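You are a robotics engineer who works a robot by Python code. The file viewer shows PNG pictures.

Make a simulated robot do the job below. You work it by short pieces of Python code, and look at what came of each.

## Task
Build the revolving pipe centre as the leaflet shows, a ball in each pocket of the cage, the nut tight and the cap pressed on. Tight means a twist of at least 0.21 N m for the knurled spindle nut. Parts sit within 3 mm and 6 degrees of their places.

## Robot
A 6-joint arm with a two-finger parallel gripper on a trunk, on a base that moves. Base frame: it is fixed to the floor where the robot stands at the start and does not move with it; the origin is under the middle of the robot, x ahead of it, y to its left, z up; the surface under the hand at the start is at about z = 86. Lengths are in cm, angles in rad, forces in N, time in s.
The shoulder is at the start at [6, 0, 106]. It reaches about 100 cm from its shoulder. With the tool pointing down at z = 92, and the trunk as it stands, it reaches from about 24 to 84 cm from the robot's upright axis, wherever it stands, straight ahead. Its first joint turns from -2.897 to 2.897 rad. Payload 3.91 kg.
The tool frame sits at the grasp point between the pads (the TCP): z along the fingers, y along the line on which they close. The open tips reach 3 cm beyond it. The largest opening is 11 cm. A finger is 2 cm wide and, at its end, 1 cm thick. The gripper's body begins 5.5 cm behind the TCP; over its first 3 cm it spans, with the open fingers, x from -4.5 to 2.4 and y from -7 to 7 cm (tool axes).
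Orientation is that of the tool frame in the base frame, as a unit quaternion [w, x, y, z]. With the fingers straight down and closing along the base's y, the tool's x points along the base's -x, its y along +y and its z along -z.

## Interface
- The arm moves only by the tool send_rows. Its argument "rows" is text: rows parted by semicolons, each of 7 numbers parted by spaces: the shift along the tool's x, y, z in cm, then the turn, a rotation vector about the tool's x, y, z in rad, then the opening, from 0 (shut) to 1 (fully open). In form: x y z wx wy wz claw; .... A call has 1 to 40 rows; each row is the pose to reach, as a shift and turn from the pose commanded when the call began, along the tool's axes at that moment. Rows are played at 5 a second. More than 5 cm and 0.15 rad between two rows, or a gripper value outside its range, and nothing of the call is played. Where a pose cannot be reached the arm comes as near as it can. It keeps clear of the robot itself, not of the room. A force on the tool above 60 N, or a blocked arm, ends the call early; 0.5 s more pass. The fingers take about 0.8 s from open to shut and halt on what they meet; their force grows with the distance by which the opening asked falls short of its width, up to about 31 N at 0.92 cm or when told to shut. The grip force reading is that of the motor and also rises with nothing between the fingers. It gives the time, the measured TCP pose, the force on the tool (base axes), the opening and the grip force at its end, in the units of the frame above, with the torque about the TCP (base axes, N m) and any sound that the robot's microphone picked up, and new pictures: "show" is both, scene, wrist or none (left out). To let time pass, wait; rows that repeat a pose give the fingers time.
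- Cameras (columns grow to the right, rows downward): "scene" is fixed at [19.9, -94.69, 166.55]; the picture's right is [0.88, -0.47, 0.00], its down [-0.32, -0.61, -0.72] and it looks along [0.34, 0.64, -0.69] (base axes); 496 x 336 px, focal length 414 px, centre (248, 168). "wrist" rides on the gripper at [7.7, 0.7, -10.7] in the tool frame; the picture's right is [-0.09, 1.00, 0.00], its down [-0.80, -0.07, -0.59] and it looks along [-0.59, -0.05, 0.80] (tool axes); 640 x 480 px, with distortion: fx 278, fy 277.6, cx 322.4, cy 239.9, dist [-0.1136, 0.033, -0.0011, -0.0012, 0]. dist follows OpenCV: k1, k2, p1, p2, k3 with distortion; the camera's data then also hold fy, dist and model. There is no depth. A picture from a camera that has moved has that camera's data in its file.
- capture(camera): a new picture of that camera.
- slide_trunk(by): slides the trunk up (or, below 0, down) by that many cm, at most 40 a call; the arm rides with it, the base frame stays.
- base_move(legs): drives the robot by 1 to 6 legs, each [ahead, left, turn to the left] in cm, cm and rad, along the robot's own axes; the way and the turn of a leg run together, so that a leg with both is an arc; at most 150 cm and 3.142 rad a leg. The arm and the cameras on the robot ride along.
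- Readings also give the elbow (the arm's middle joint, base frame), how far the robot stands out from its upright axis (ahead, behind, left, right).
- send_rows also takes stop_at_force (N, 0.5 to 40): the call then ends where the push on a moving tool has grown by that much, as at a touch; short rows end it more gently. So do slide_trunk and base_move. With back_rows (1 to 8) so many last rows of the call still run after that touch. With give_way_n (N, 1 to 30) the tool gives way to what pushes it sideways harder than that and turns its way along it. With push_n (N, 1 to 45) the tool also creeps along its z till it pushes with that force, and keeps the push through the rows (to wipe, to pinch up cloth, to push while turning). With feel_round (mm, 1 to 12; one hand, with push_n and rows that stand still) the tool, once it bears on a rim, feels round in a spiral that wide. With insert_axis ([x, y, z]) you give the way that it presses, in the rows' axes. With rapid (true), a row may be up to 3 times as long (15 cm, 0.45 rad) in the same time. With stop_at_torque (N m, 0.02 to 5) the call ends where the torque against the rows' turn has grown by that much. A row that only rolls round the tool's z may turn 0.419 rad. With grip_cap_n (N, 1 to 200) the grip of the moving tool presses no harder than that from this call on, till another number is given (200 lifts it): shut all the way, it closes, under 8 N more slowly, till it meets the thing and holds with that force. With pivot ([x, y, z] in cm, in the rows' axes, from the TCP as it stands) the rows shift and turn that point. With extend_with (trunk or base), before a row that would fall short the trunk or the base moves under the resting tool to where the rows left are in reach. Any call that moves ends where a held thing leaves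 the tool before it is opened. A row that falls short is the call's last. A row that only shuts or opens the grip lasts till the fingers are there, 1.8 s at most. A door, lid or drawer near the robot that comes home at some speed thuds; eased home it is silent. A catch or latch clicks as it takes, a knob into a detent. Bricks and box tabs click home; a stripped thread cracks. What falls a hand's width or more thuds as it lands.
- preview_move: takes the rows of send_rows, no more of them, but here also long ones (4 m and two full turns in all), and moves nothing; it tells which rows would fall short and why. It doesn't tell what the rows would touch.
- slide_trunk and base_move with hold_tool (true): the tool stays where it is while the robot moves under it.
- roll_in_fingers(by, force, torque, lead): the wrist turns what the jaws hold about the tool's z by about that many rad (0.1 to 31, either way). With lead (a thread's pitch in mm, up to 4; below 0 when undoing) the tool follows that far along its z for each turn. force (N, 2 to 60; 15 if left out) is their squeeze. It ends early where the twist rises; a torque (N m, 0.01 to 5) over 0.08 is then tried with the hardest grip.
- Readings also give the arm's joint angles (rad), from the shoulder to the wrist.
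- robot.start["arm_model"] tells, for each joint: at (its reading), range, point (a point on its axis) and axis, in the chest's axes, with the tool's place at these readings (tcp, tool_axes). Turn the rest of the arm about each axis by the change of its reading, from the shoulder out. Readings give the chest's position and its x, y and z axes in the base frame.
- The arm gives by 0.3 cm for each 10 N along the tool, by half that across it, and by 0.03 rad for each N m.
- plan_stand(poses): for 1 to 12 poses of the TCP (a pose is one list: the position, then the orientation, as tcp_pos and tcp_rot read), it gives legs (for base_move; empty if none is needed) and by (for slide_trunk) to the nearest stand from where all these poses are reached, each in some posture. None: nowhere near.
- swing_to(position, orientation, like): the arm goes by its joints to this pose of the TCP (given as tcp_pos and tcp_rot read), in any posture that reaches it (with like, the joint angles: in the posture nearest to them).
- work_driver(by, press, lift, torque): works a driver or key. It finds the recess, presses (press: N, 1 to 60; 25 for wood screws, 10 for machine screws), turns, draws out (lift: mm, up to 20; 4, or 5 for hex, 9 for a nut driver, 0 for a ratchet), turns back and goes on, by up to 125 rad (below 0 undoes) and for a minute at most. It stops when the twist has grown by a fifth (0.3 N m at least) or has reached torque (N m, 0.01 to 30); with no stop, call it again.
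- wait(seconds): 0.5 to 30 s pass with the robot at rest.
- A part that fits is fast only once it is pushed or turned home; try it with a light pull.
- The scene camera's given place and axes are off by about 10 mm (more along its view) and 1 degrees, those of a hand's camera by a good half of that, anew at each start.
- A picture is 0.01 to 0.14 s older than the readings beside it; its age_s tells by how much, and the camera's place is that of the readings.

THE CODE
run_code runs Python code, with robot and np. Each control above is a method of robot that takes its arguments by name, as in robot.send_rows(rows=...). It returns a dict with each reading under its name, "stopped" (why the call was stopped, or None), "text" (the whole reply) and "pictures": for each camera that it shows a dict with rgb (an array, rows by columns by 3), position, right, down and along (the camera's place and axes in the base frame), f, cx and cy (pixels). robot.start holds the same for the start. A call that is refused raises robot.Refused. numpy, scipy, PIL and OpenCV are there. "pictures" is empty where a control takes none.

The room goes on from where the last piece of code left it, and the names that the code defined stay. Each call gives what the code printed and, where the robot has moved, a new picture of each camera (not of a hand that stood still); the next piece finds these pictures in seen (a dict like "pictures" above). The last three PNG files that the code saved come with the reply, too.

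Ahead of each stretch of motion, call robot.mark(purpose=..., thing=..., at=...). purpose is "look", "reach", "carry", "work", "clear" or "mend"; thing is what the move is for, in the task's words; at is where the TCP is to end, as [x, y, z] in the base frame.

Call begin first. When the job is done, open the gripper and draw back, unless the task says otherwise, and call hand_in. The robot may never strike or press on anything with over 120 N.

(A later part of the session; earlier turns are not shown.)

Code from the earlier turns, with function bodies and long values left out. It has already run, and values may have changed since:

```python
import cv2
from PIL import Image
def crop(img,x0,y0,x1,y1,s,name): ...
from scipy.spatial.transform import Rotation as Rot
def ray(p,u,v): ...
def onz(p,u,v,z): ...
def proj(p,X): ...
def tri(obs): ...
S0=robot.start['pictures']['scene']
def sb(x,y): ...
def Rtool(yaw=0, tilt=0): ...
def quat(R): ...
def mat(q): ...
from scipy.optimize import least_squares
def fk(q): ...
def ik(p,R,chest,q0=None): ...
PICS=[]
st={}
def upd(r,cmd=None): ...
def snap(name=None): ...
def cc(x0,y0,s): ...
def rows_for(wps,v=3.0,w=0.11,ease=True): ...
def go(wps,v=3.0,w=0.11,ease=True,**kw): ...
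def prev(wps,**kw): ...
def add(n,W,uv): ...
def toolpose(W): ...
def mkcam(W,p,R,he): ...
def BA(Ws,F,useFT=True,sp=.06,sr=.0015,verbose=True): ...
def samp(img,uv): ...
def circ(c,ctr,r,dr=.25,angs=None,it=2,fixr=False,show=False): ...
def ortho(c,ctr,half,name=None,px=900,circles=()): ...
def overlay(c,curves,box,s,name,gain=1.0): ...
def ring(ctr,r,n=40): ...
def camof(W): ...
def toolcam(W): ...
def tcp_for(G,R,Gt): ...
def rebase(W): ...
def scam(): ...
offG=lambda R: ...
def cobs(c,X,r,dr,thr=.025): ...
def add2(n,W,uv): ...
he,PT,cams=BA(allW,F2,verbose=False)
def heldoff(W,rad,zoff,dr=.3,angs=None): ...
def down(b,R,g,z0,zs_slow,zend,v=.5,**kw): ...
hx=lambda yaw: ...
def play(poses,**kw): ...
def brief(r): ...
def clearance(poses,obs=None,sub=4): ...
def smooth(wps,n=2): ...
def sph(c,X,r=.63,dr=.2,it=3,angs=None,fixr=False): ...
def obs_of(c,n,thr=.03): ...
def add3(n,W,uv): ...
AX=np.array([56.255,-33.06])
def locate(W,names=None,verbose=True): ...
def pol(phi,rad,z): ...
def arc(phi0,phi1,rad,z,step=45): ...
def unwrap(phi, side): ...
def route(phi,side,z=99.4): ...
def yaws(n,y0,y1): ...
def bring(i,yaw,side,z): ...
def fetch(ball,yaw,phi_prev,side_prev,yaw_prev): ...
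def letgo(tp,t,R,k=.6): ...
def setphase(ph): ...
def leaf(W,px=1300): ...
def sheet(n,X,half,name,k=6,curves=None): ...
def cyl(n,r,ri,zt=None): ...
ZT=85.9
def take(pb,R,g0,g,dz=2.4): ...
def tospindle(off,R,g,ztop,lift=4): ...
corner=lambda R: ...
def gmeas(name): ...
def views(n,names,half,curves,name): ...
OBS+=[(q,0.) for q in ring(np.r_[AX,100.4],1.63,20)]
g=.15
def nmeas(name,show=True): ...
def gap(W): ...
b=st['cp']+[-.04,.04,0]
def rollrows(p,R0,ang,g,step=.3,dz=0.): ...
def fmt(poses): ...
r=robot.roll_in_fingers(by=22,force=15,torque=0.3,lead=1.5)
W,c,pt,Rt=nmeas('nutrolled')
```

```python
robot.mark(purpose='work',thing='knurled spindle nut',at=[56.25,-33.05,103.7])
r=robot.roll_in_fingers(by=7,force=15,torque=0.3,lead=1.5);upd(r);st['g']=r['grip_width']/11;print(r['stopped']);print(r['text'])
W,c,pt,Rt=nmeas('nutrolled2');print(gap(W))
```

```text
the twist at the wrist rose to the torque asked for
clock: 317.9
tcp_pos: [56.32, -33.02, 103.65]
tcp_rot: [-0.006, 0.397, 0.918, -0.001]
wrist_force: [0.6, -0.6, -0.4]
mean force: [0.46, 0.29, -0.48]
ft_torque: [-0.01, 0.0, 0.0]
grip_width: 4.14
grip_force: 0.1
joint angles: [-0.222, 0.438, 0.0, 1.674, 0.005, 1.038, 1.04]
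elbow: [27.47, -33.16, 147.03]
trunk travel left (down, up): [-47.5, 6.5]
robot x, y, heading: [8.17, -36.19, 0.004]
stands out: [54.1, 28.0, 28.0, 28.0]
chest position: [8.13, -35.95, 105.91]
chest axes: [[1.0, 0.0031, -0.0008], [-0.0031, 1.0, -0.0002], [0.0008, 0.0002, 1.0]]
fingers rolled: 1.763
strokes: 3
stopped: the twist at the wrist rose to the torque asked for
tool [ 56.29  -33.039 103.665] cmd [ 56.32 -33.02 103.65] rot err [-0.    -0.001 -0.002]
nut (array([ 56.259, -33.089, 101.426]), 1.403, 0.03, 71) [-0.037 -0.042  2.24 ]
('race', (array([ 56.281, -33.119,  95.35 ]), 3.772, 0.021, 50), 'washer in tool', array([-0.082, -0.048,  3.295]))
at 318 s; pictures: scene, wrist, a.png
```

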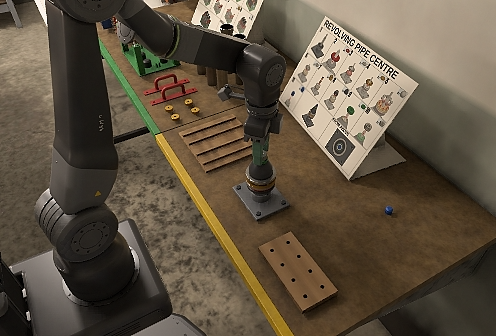

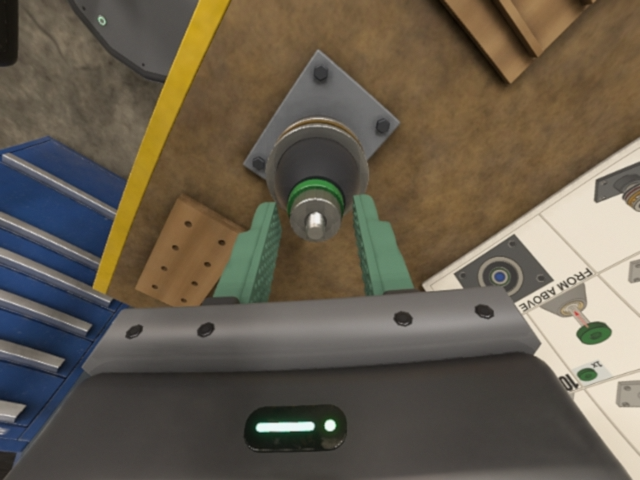

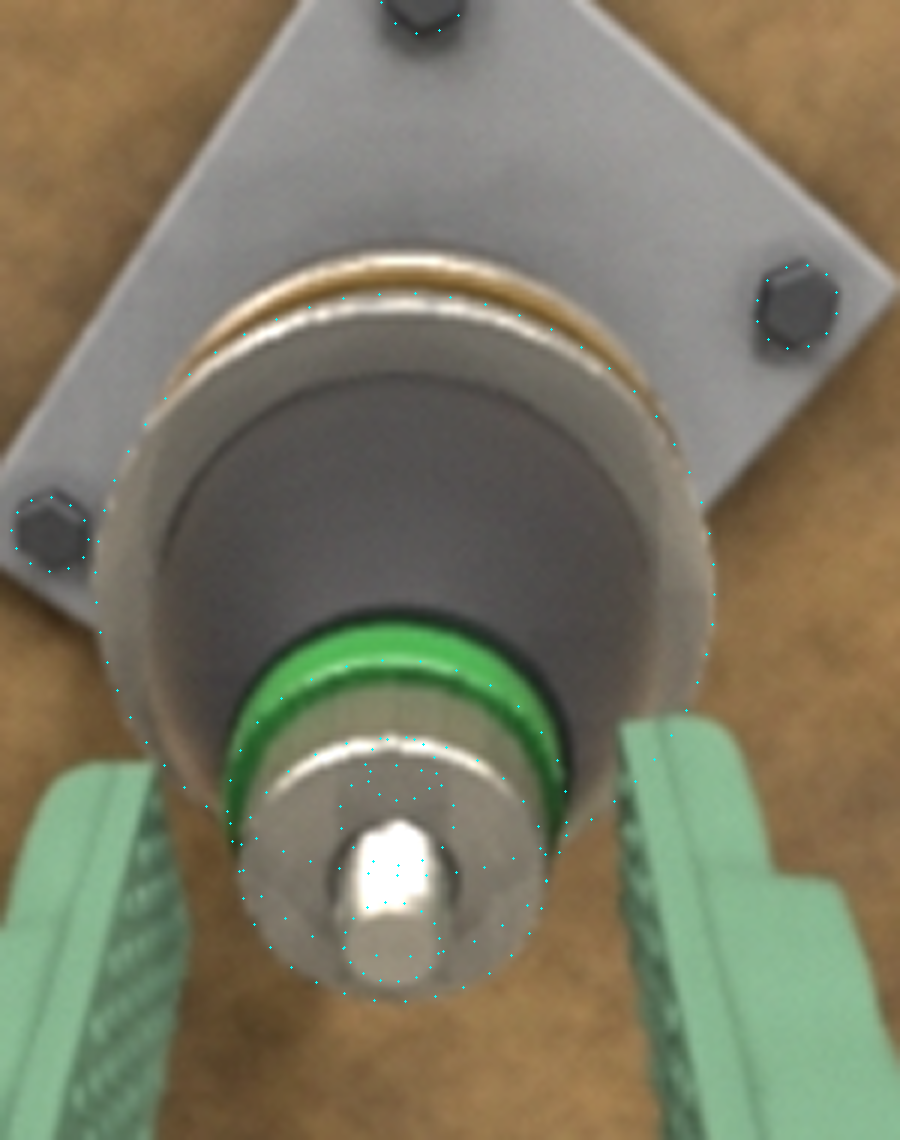

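```python
st['cp']=(st['cp']+pt)/2;st['cR']=Rt.copy();st['g']=.376
p0=st['cp'].copy();Rk=Rtool(-30,0);R0=st['cR'].copy()
PT['cap']=np.array([81.52,-53.2,87.42]);pc=np.r_[PT['cap'][:2],89.2]
OBS+=[(q,0.) for q in ring(np.r_[AX,101.5],1.4,20)]
wp=[(p0+[0,0,2.2],R0,.38),(p0+[3,-2.5,4.2],Rtool(-45,0),.38),([75,-48.5,102],Rtool(-35,0),.33),(pc+[-.3,.2,5.5],Rk,.3),(pc+[0,0,2.0],Rk,.3)]
rows=rows_for(smooth(wp),2.8,.13);cl=clearance(rows);print(len(rows),cl);print(robot.preview_move(rows=fmt(rows))['text'])
assert cl[0]>.3
robot.mark(purpose='reach',thing='cap',at=pc.tolist())
r=play(rows)
W=snap('caphover');c=camof(W);pt,Rt=toolpose(W);print(pt,st['cp'],Rot.from_matrix(Rt@st['cR'].T).as_rotvec())
X=PT['cap'];overlay(c,[ring(X,.6,16),ring(X-[0,0,.3],.9,24),ring(np.r_[X[:2],ZT],.9,24)],(280,160,360,240),12,'a.png',1.6);
```

```text
16 (0.64, 'tip-1', 0)
every row is in reach
{'stopped': None, 'clock': 321.8, 'tcp_pos': [81.61, -53.39, 91.21], 'wrist_force': [0.8, 0.1, 0.9], 'ft_torque': [0.04, 0.01, 0.04], 'grip_width': 3.36, 'grip_force': 0.0}
[ 81.579 -53.396  91.215] [ 81.52 -53.2   91.2 ] [-0.003 -0.003 -0.006]
at 322 s; pictures: scene, wrist, a.png
```

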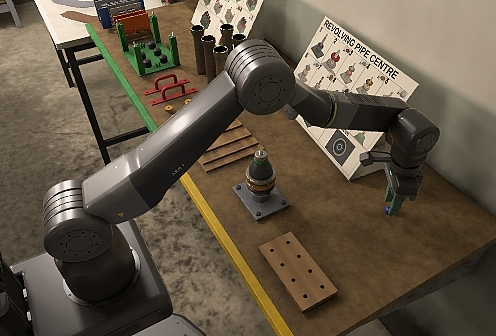

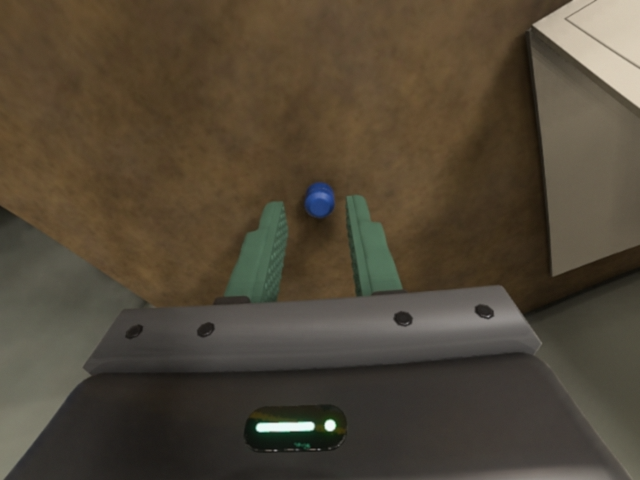

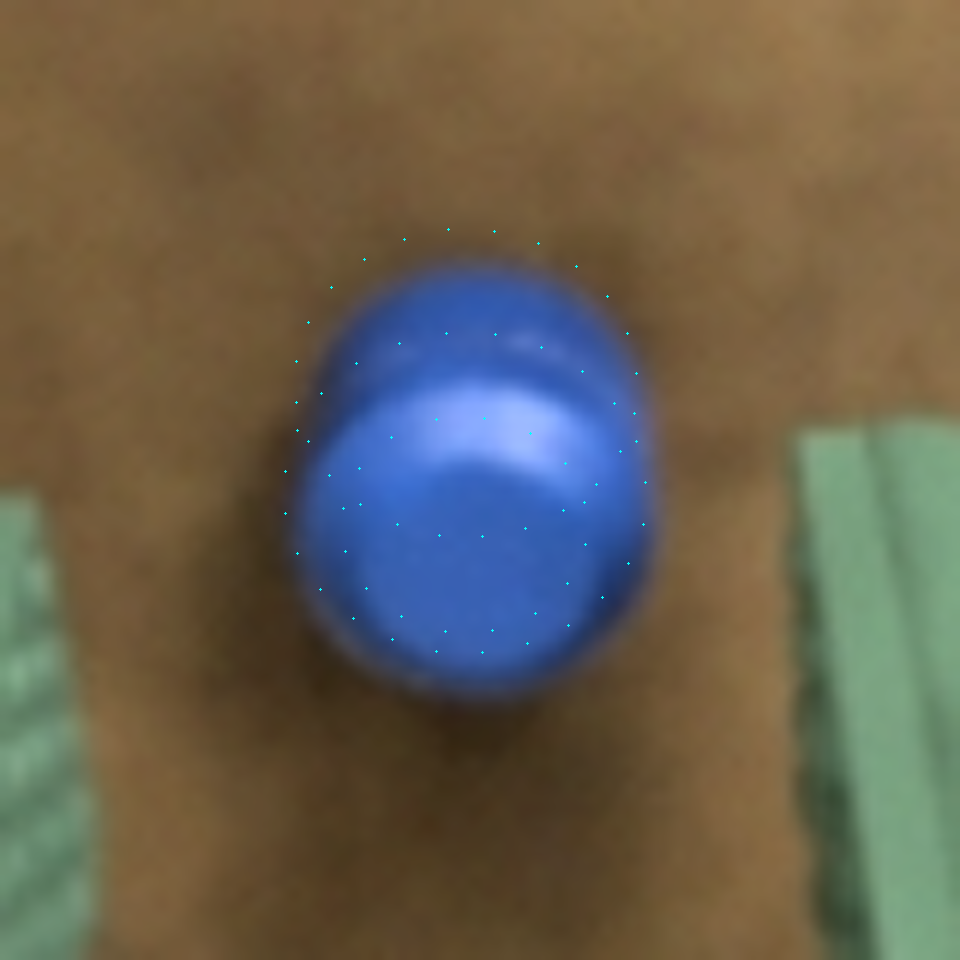

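```python
byname={p['name']:p for p in PICS}
def bluehull(W,u0,h=30):
    x0,y0=int(u0[0])-h,int(u0[1])-h;s=6
    im=cv2.resize(W['rgb'][y0:y0+2*h,x0:x0+2*h],None,fx=s,fy=s,interpolation=cv2.INTER_CUBIC).astype(float)
    b=(im[...,2]-np.maximum(im[...,0],im[...,1]*.95))/(im.sum(2)+30);m=(b>.03).astype(np.uint8)
    cs=cv2.findContours(m,cv2.RETR_EXTERNAL,cv2.CHAIN_APPROX_NONE)[0];cn=max(cs,key=cv2.contourArea)[:,0]
    return (cn+.5)/s-.5+[x0,y0]
DIRS=np.stack([np.cos(np.linspace(0,2*np.pi,36,endpoint=False)),np.sin(np.linspace(0,2*np.pi,36,endpoint=False))],1)
def capmodel(x,y,z,H=1.55,r=.9): return np.vstack([ring([x,y,z],r-.02,72),ring([x,y,z+H-.3],r,72),ring([x,y,z+H],r-.3,72)])
def supp(P): return (P@DIRS.T).max(0)
for n in('caphover','nuthover','q5hover'):
    c=camof(byname[n]);S=supp(bluehull(byname[n],proj(c,PT['cap']-[0,0,.7])[0],22))
    s=least_squares(lambda x:supp(proj(c,capmodel(x[0],x[1],ZT,x[2],x[3])))-S,[81.6,-53.2,1.55,.9]);print(n,s.x,np.std(s.fun))
    if n=='caphover': fit=s.x
st['cR']=Rot.from_rotvec([-.002,-.002,-.004]).as_matrix()@st['cR']
b=st['cp']+np.r_[fit[:2]-pt[:2],89.25-pt[2]];print(b)
r=play([(b+[0,0,1.3],Rk,.3),(b+[0,0,.5],Rk,.29),(b+[0,0,.08],Rk,.28),(b,Rk,.27)])
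W=snap('capopen');c=camof(W);pt,Rt=toolpose(W);S=supp(bluehull(W,proj(c,np.r_[pt[:2],86.7])[0],24))
s=least_squares(lambda x:supp(proj(c,capmodel(x[0],x[1],ZT,x[2],x[3])))-S,[*pt[:2],1.55,.9]);print(pt,s.x,np.std(s.fun),Rt.T@(np.r_[s.x[:2],ZT]-pt))
```

```text
caphover [ 81.69  -53.256   1.644   0.897] 0.24599743992470255
nuthover [ 81.744 -53.192   1.565   0.896] 0.17452759023806944
q5hover [ 81.648 -53.132   1.652   0.885] 0.17742009561525338
[ 81.631 -53.059  89.235]
{'stopped': None, 'clock': 323.3, 'tcp_pos': [81.66, -53.17, 89.35], 'wrist_force': [1.0, 0.2, -0.7], 'ft_torque': [0.01, 0.01, 0.02], 'grip_width': 3.05, 'grip_force': 0.1}
[ 81.612 -53.176  89.333] [ 81.729 -53.285   1.592   0.918] 0.2094504443257832 [-0.157 -0.036  3.433]
at 323 s; pictures: scene, wrist
```

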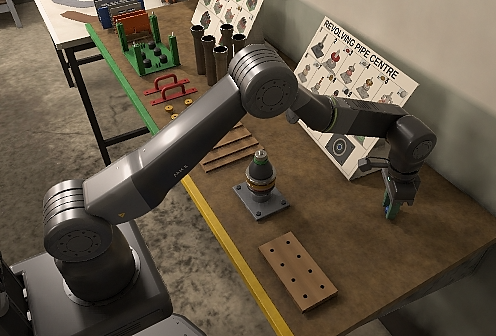

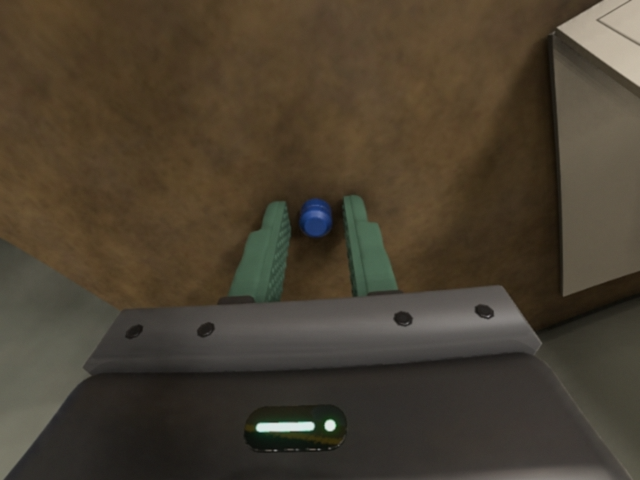

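```python
b=st['cp']+Rk@np.array([-.13,-.03,.03]);g=.06
r=play([(b,Rk,.23),(b,Rk,g)]);assert 1.5<r['grip_width']<2
def capfit(W,zb):
    c=camof(W);pt,Rt=toolpose(W);S=supp(bluehull(W,proj(c,pt+Rt@[0,0,zb-.8])[0],24));m=abs(DIRS[:,0])<.85
    s=least_squares(lambda x:(supp(proj(c,capmodel(x[0],x[1],pt[2]-zb,1.6,.91)))-S)[m],[*pt[:2]]);X=np.r_[s.x,pt[2]-zb]
    return X,Rt.T@(X-pt),round(float(np.std(s.fun)),2)
W=snap('capheld');pt,Rt=toolpose(W);ZBc=pt[2]-ZT;print(pt,capfit(W,ZBc))
CB=capfit(W,ZBc)[1]*[1,0,1]
tgt=np.r_[AX,102.55+.45]-Rk@CB
st['cp']=st['cp']*.6+pt*.4
p=st['cp'].copy()
wp=[(p+[0,0,6],Rk,g),(np.r_[tgt[:2]+[8,-6.5],108.2],Rk,g),(tgt+[.2,-.2,2.0],Rk,g),(tgt+[0,0,.6],Rk,g)]
rows=rows_for(smooth(wp),2.8,.13)+[(tgt+[0,0,.2],Rk,g),(tgt,Rk,g)]
robot.mark(purpose='carry',thing='cap',at=(tgt-[0,0,.5]).tolist())
r=play(rows)
def cmeas(name):
    W=snap(name);c=camof(W);pt,Rt=toolpose(W);print('tool',pt,'cmd',st['cp'],'rot err',Rot.from_matrix(Rt@st['cR'].T).as_rotvec())
    print('cap',capfit(W,CB[2]));yaw=np.degrees(np.arctan2(Rt[1,0],Rt[0,0]))
    print('nut top',circ(c,np.r_[AX,101.47],1.39,.15,angs=yaw+180+np.r_[-85:85:3],it=3,fixr=True),'green',circ(c,np.r_[AX,100.3],1.63,.12,angs=yaw+180+np.r_[-85:85:3],it=3,fixr=True))
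    overlay(c,[ring(np.r_[AX,95.35],3.745,60),ring(np.r_[AX,101.47],1.39,30),ring(np.r_[AX,101.47],.55,14),ring(np.r_[AX,100.3],1.63,30),ring(pt+Rt@CB,.9,20)],(260,115,380,255),8,'a.png',1.3)
    return W,c,pt,Rt
W,c,pt,Rt=cmeas('caphover2')
```

```text
{'stopped': None, 'clock': 324.0, 'tcp_pos': [81.74, -53.25, 89.27], 'wrist_force': [0.5, -1.0, 0.0], 'ft_torque': [0.02, -0.02, 0.02], 'grip_width': 1.67, 'grip_force': 30.9}
[ 81.648 -53.297  89.231] (array([ 81.596, -53.313,  85.9  ]), array([ 0.03 , -0.037,  3.332]), 0.34)
{'stopped': None, 'clock': 327.9, 'tcp_pos': [56.09, -33.28, 106.28], 'wrist_force': [-0.3, 0.7, 0.0], 'ft_torque': [0.02, -0.02, 0.02], 'grip_width': 1.66, 'grip_force': 30.6}
tool [ 56.06  -33.242 106.367] cmd [ 56.281 -33.075 106.332] rot err [-0.001  0.002  0.004]
cap (array([ 55.954, -33.232, 103.035]), array([ 0.094, -0.038,  3.332]), 0.4)
nut top (array([ 56.018, -33.176, 101.47 ]), 1.39, 0.051, 56) green (array([ 56.068, -33.02 , 100.3  ]), 1.63, 0.049, 56)
at 328 s; pictures: scene, wrist, a.png
```

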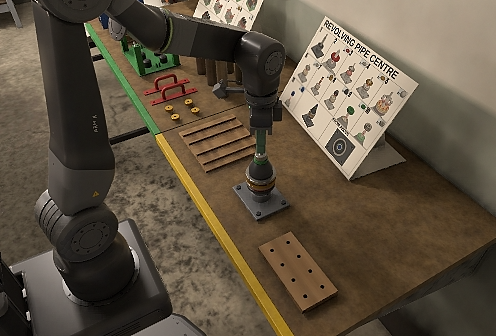

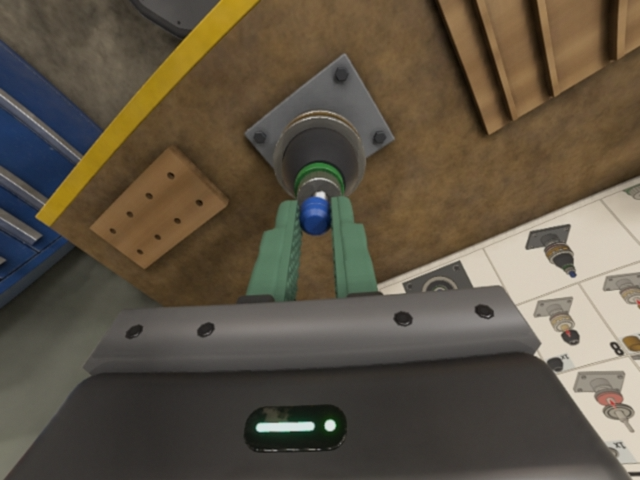

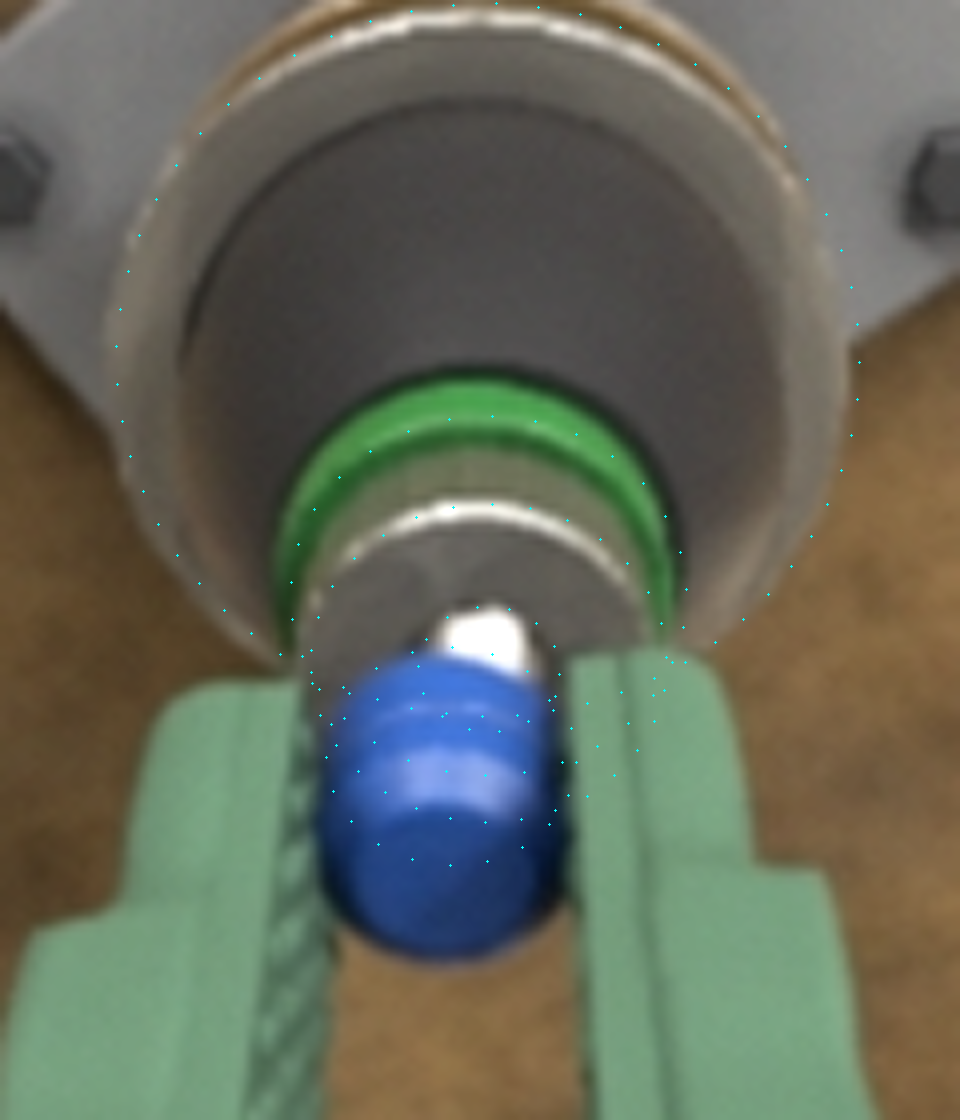

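```python
b=st['cp']+Rk@np.array([-.15,.21,.25])
r=play([(b+[0,0,.08],Rk,g),(b,Rk,g)])
W,c,pt,Rt=cmeas('caphover3');print(Rt.T@(np.r_[AX,101.47]-pt))
```

```text
{'stopped': None, 'clock': 328.6, 'tcp_pos': [56.51, -33.18, 106.03], 'wrist_force': [0.4, -0.6, -0.1], 'ft_torque': [-0.01, 0.04, -0.02], 'grip_width': 1.66, 'grip_force': 30.7}
tool [ 56.429 -33.124 106.067] cmd [ 56.516 -32.968 106.082] rot err [-0.002  0.002  0.004]
cap (array([ 56.327, -33.103, 102.735]), array([ 0.095, -0.023,  3.332]), 0.48)
nut top (array([ 56.183, -33.147, 101.47 ]), 1.39, 0.072, 55) green (array([ 56.18 , -33.123, 100.3  ]), 1.63, 0.072, 57)
[ 0.178 -0.019  4.597]
at 329 s; pictures: scene, wrist, a.png
```

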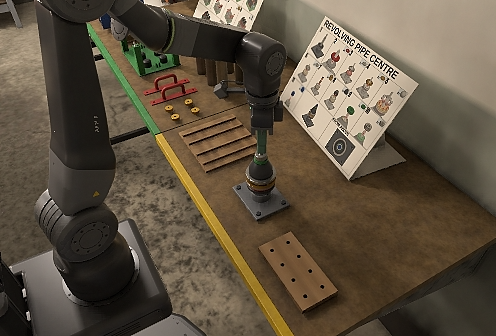

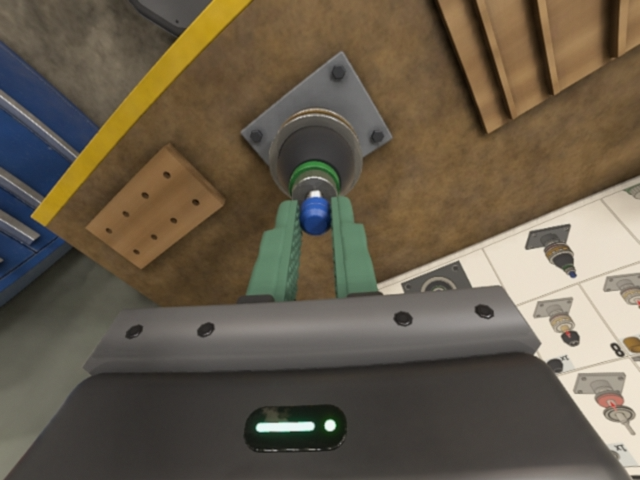

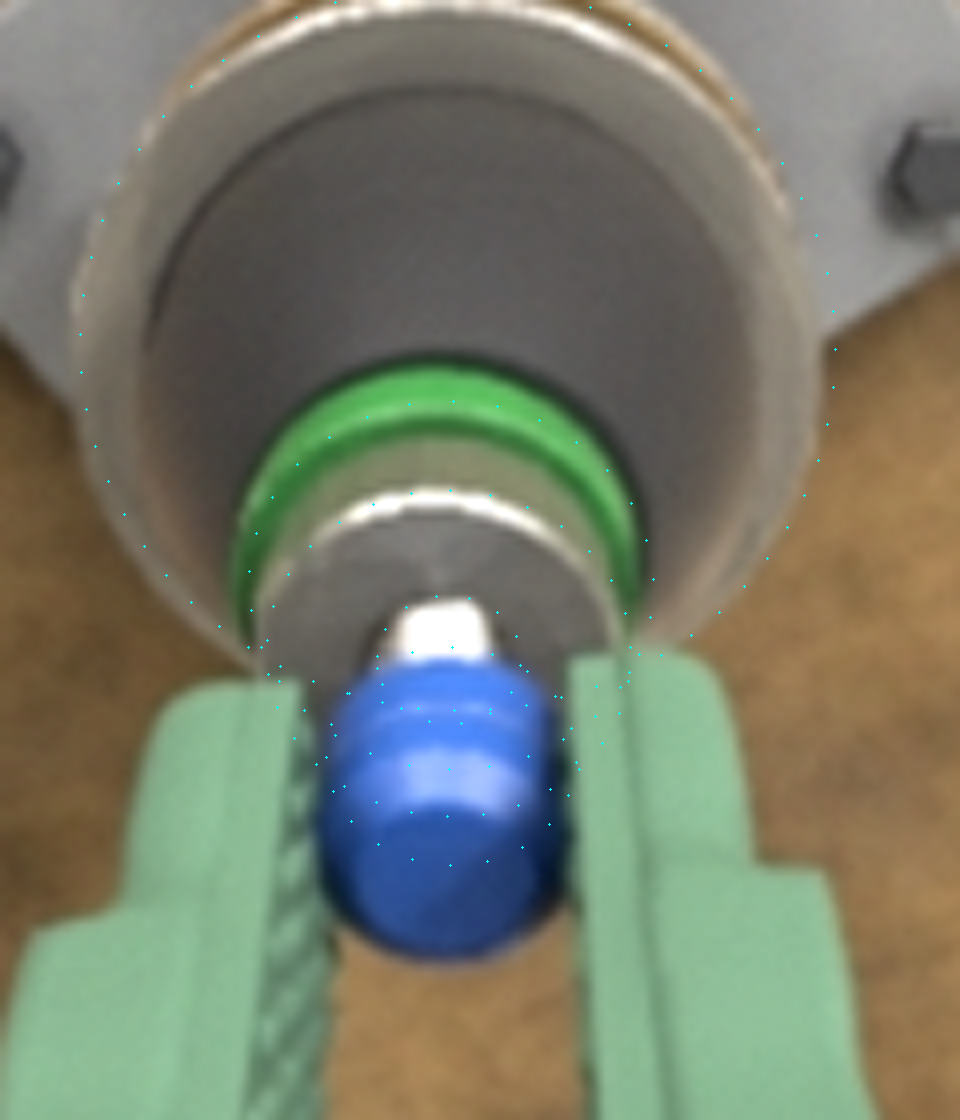

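```python
b=st['cp']+Rk@np.array([.07,-.035,0])
zs=b[2]-np.array([.05,.15,.27,.39,.51,.63,.75,.87,1.0,1.12,1.24,1.36,1.48,1.6])
r=play([(np.r_[b[:2],z],Rk,g) for z in zs],stop_at_force=5)
W,c,pt,Rt=cmeas('captouch');print(Rt.T@(np.r_[AX,101.47]-pt))
```

```text
{'stopped': "stopped in row 13: the force on the tool changed by as much as was asked; the commanded pose now lies on the row's line, as far along as the tool got", 'clock': 331.6, 'tcp_pos': [56.45, -33.06, 105.18], 'wrist_force': [-1.3, -0.7, 2.6], 'ft_torque': [-0.03, 0.04, -0.02], 'grip_width': 1.66, 'grip_force': 30.7}
tool [ 56.422 -33.079 105.171] cmd [ 56.438 -32.964 105.18 ] rot err [-0.002  0.002  0.004]
cap (array([ 56.294, -33.039, 101.839]), array([ 0.127, -0.021,  3.332]), 0.34)
nut top (array([ 56.363, -33.128, 101.47 ]), 1.39, 0.066, 54) green (array([ 56.053, -33.014, 100.3  ]), 1.63, 0.055, 56)
[ 0.149 -0.057  3.701]
at 332 s; pictures: scene, wrist, a.png
```

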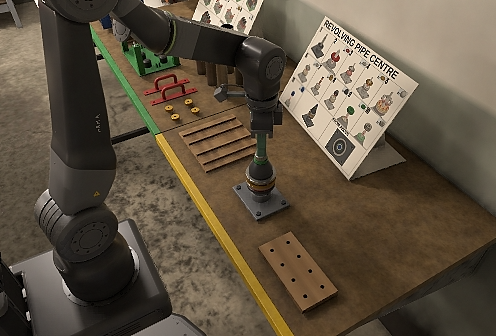

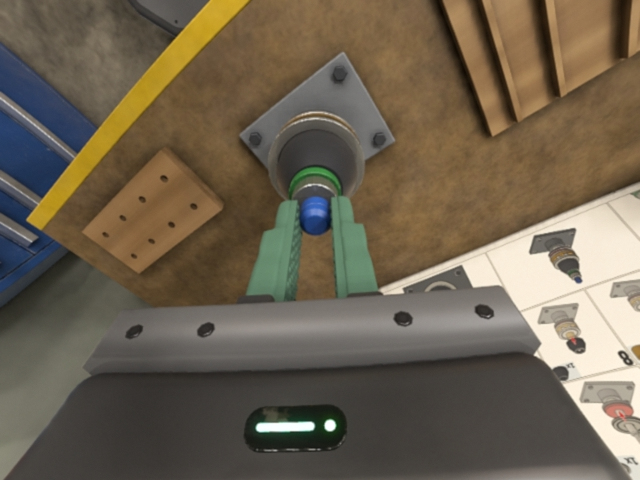

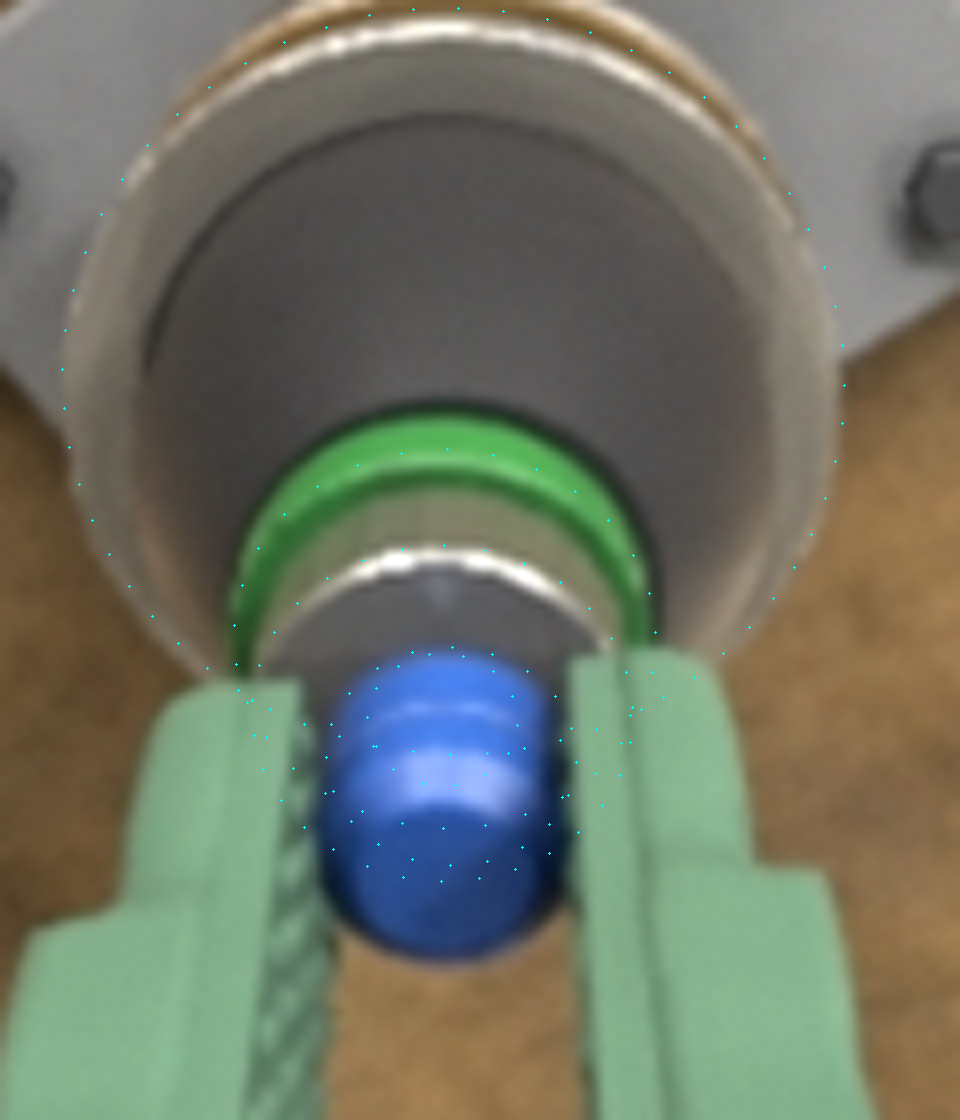

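```python
robot.mark(purpose='work',thing='cap',at=[56.4,-33.05,104.8])
b=st['cp']+[-.02,-.01,0]
r=play([(b,Rk,g)]*7,push_n=25);print(r['text'])
W,c,pt,Rt=cmeas('cappressed');print(Rt.T@(np.r_[AX,101.47]-pt))
crop(robot.capture(camera='scene')['pictures']['scene']['rgb'],230,125,300,200,10,'c.png')
```

```text
{'stopped': None, 'clock': 333.2, 'tcp_pos': [56.41, -33.07, 105.09], 'wrist_force': [-2.2, -1.1, 23.4], 'ft_torque': [-0.01, 0.05, -0.02], 'grip_width': 1.67, 'grip_force': 31.0}
  >> mean force: [-1.85, -1.28, 21.7]
  >> heard: snap
clock: 333.2
tcp_pos: [56.41, -33.07, 105.09]
tcp_rot: [0.001, 0.257, 0.966, 0.001]
wrist_force: [-2.2, -1.1, 23.4]
mean force: [-1.85, -1.28, 21.7]
ft_torque: [-0.01, 0.05, -0.02]
grip_width: 1.67
grip_force: 31.0
joint angles: [-0.222, 0.419, 0.0, 1.66, -0.002, 1.061, 0.747]
elbow: [26.69, -33.22, 147.36]
joints allow a turn about the tool's z of: [2.269, -3.665]
trunk travel left (down, up): [-47.5, 6.5]
robot x, y, heading: [8.17, -36.19, 0.004]
stands out: [53.2, 28.0, 28.0, 28.0]
chest position: [7.91, -36.16, 105.95]
chest axes: [[1.0, 0.0032, 0.0009], [-0.0032, 1.0, 0.0], [-0.0009, 0.0, 1.0]]
heard: snap
tool [ 56.378 -33.032 105.028] cmd [ 56.41 -33.07 105.09] rot err [-0.001 -0.    -0.   ]
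cap (array([ 56.296, -33.018, 101.696]), array([ 0.085, -0.032,  3.331]), 0.3)
nut top (array([ 56.266, -33.044, 101.47 ]), 1.39, 0.08, 54) green (array([ 56.008, -33.011, 100.3  ]), 1.63, 0.046, 55)
[ 0.1   -0.089  3.558]
at 333 s; pictures: scene, wrist, a.png, c.png
```

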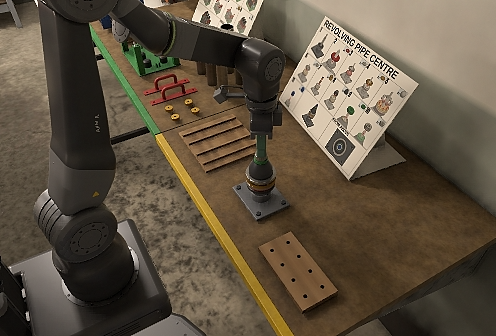

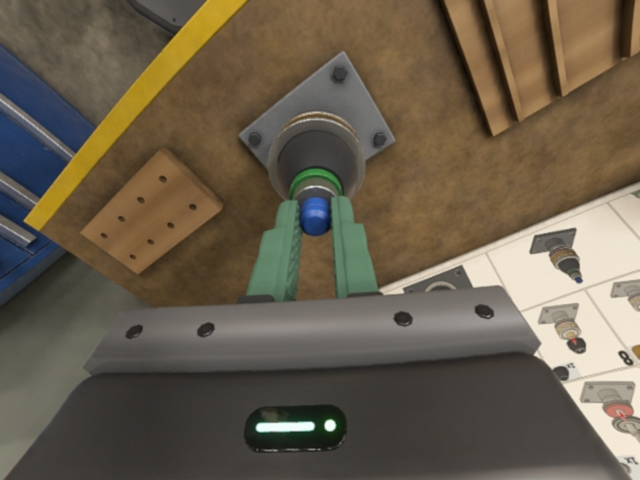

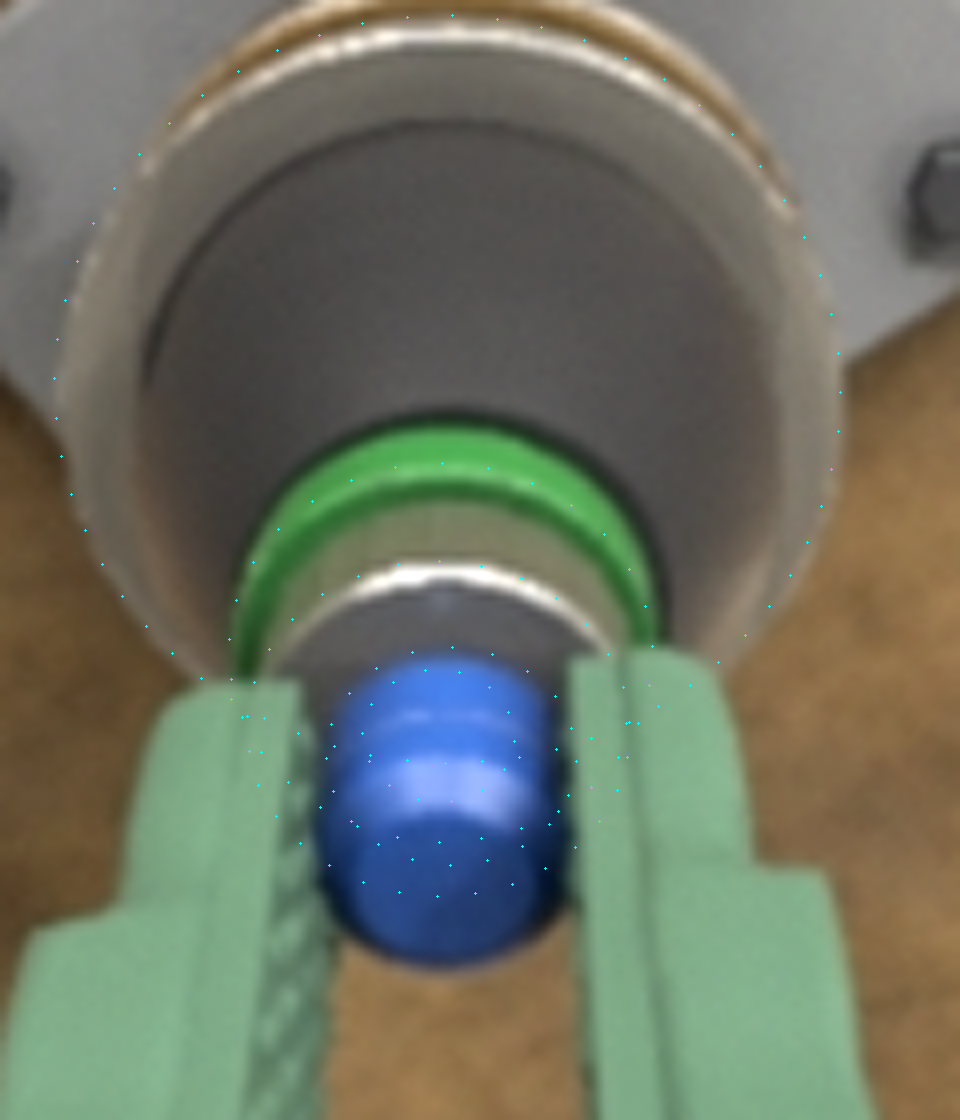

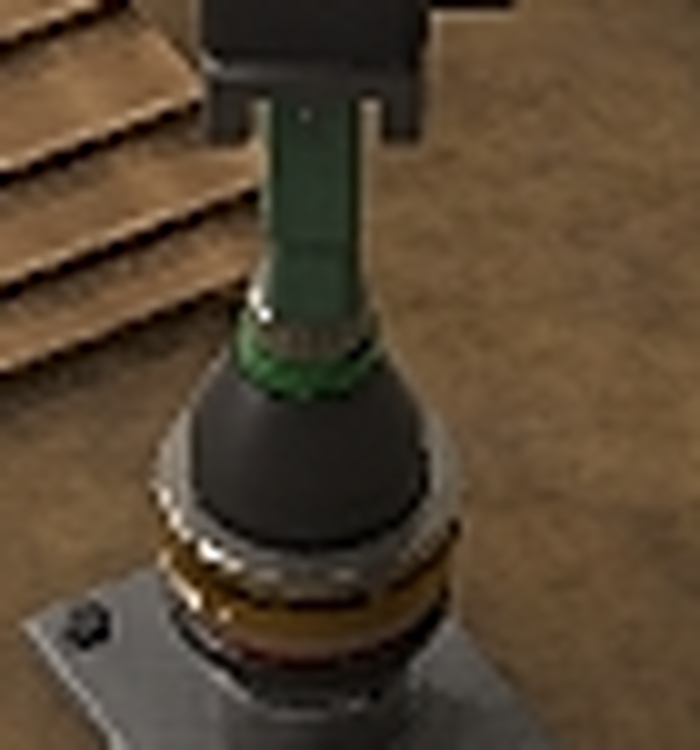

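```python
robot.mark(purpose='work',thing='cap',at=[56.4,-33.05,105.1])
b=st['cp'].copy()
r=play([(b+[0,0,.3],Rk,g),(b+[0,0,.6],Rk,g),(b+[0,0,.6],Rk,g),(b+[0,0,.6],Rk,g)])
fz=r.get('mean force',r['wrist_force'])[2];print('fz',fz)
dz=float(np.clip((fz+4.5)*.6/max(23.4-fz,12),0,.45));print(dz)
b=st['cp']+[0,0,dz]
r=play([(b,Rk,g)]*4)
W,c,pt,Rt=cmeas('cappull')
```

```text
{'stopped': None, 'clock': 334.1, 'tcp_pos': [56.42, -33.08, 105.09], 'wrist_force': [-0.5, -0.7, 9.9], 'ft_torque': [0.05, 0.0, 0.01], 'grip_width': 1.66, 'grip_force': 30.7}
  >> mean force: [0.27, 0.21, 10.03]
fz 10.03
0.45
{'stopped': None, 'clock': 335.0, 'tcp_pos': [56.43, -33.08, 105.09], 'wrist_force': [1.1, 0.9, -4.8], 'ft_torque': [0.01, -0.04, -0.05], 'grip_width': 1.66, 'grip_force': 30.8}
  >> mean force: [1.0, 0.61, -4.08]
tool [ 56.377 -33.121 104.985] cmd [ 56.41 -33.07 106.14] rot err [0.001 0.001 0.001]
cap (array([ 56.287, -33.105, 101.653]), array([ 0.082, -0.03 ,  3.332]), 0.29)
nut top (array([ 56.298, -33.076, 101.47 ]), 1.39, 0.084, 55) green (array([ 55.97 , -33.091, 100.3  ]), 1.63, 0.047, 57)
at 335 s; pictures: scene, wrist, a.png
```

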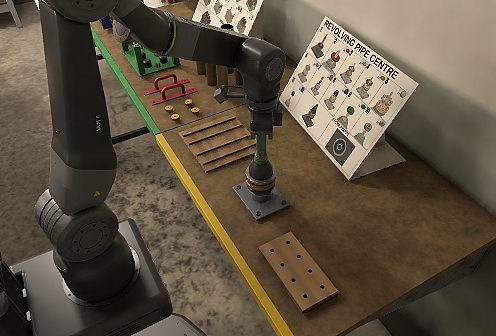

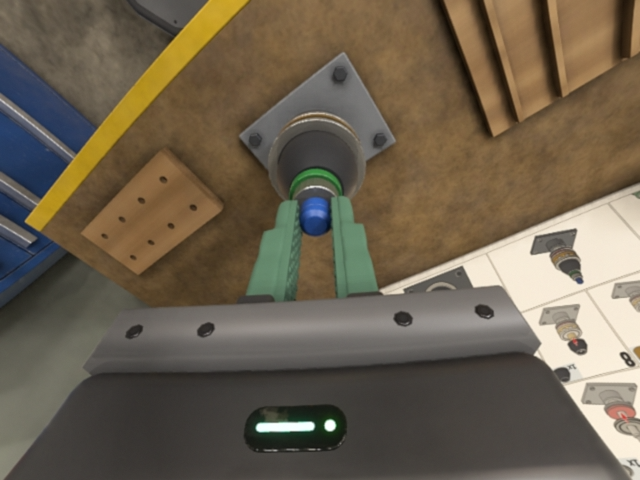

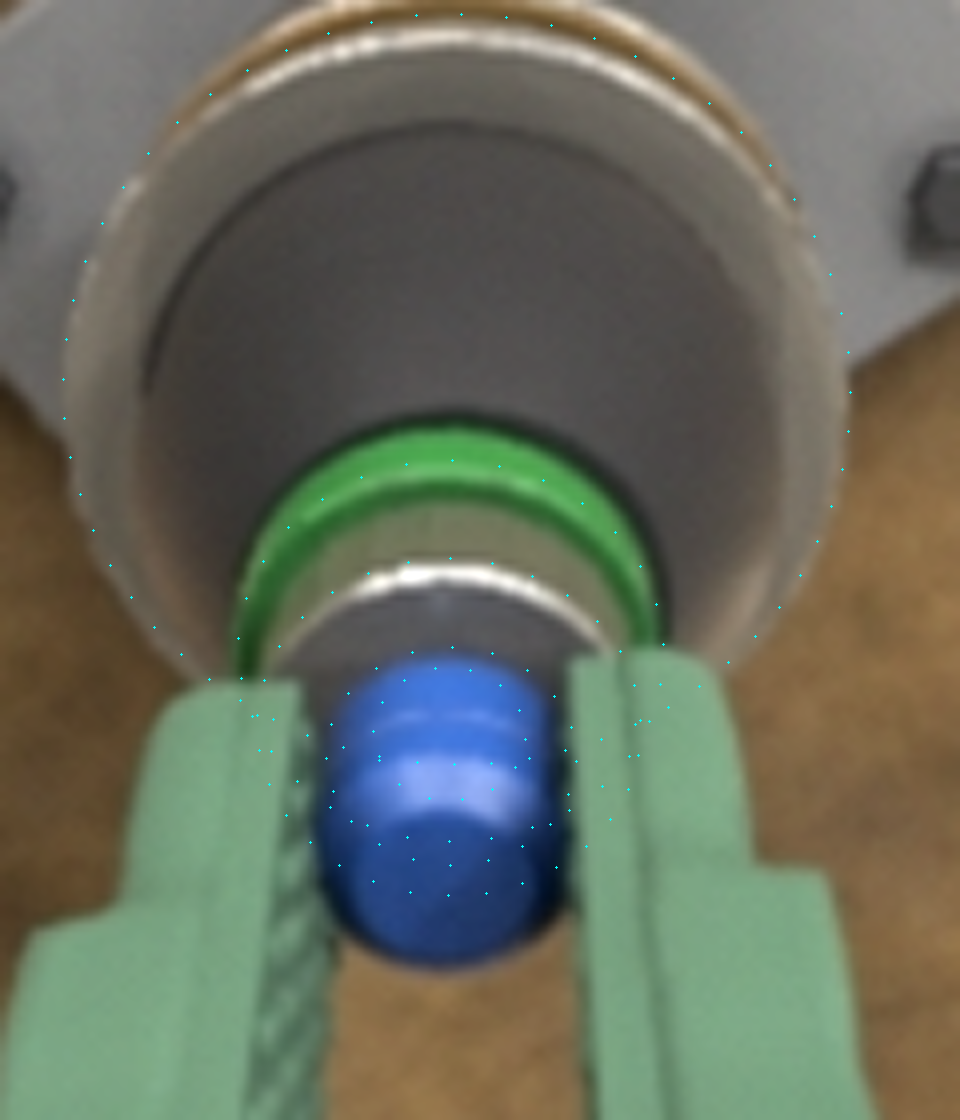

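```python
b=st['cp']-[0,0,.15]
robot.mark(purpose='clear',thing='cap',at=[49,-33,116])
r=play([(b,Rk,.32)])
st['cp']=st['p'].copy();p0=st['cp'].copy()
r=play(rows_for(smooth([(p0+[0,0,4.5],Rk,.45),(p0+[-2,0,8.5],Rtool(-25,0),.8),([49,-33,116],Rtool(-15,0),1.0)]),2.6,.12))
W=snap('final');c=camof(W)
s=scam()
cur=[ring(np.r_[AX,103.3],.6,12),ring(np.r_[AX,101.47],1.39,20),ring(np.r_[AX,95.38],3.745,40)]
overlay(s,[],(225,130,300,225),11,'a.png',1.5)
u=proj(c,np.r_[AX,96])[0].astype(int);overlay(c,[],(u[0]-65,u[1]-70,u[0]+65,u[1]+75),7,'b.png',1.3)
d=np.abs(s['rgb'].astype(int)-S0['rgb']).sum(2);Image.fromarray(cv2.resize(np.clip(d*2,0,255).astype(np.uint8),None,fx=2,fy=2)).save('c.png')
```

```text
{'stopped': None, 'clock': 335.7, 'tcp_pos': [56.37, -33.11, 105.07], 'wrist_force': [0.7, 0.2, -0.2], 'ft_torque': [0.0, 0.02, 0.0], 'grip_width': 3.49, 'grip_force': 0.1}
{'stopped': None, 'clock': 337.7, 'tcp_pos': [49.04, -32.98, 115.98], 'wrist_force': [-0.1, 0.3, -0.7], 'ft_torque': [-0.03, -0.02, -0.01], 'grip_width': 11.02, 'grip_force': 0.2}
at 338 s; pictures: scene, wrist, a.png, b.png, c.png
```

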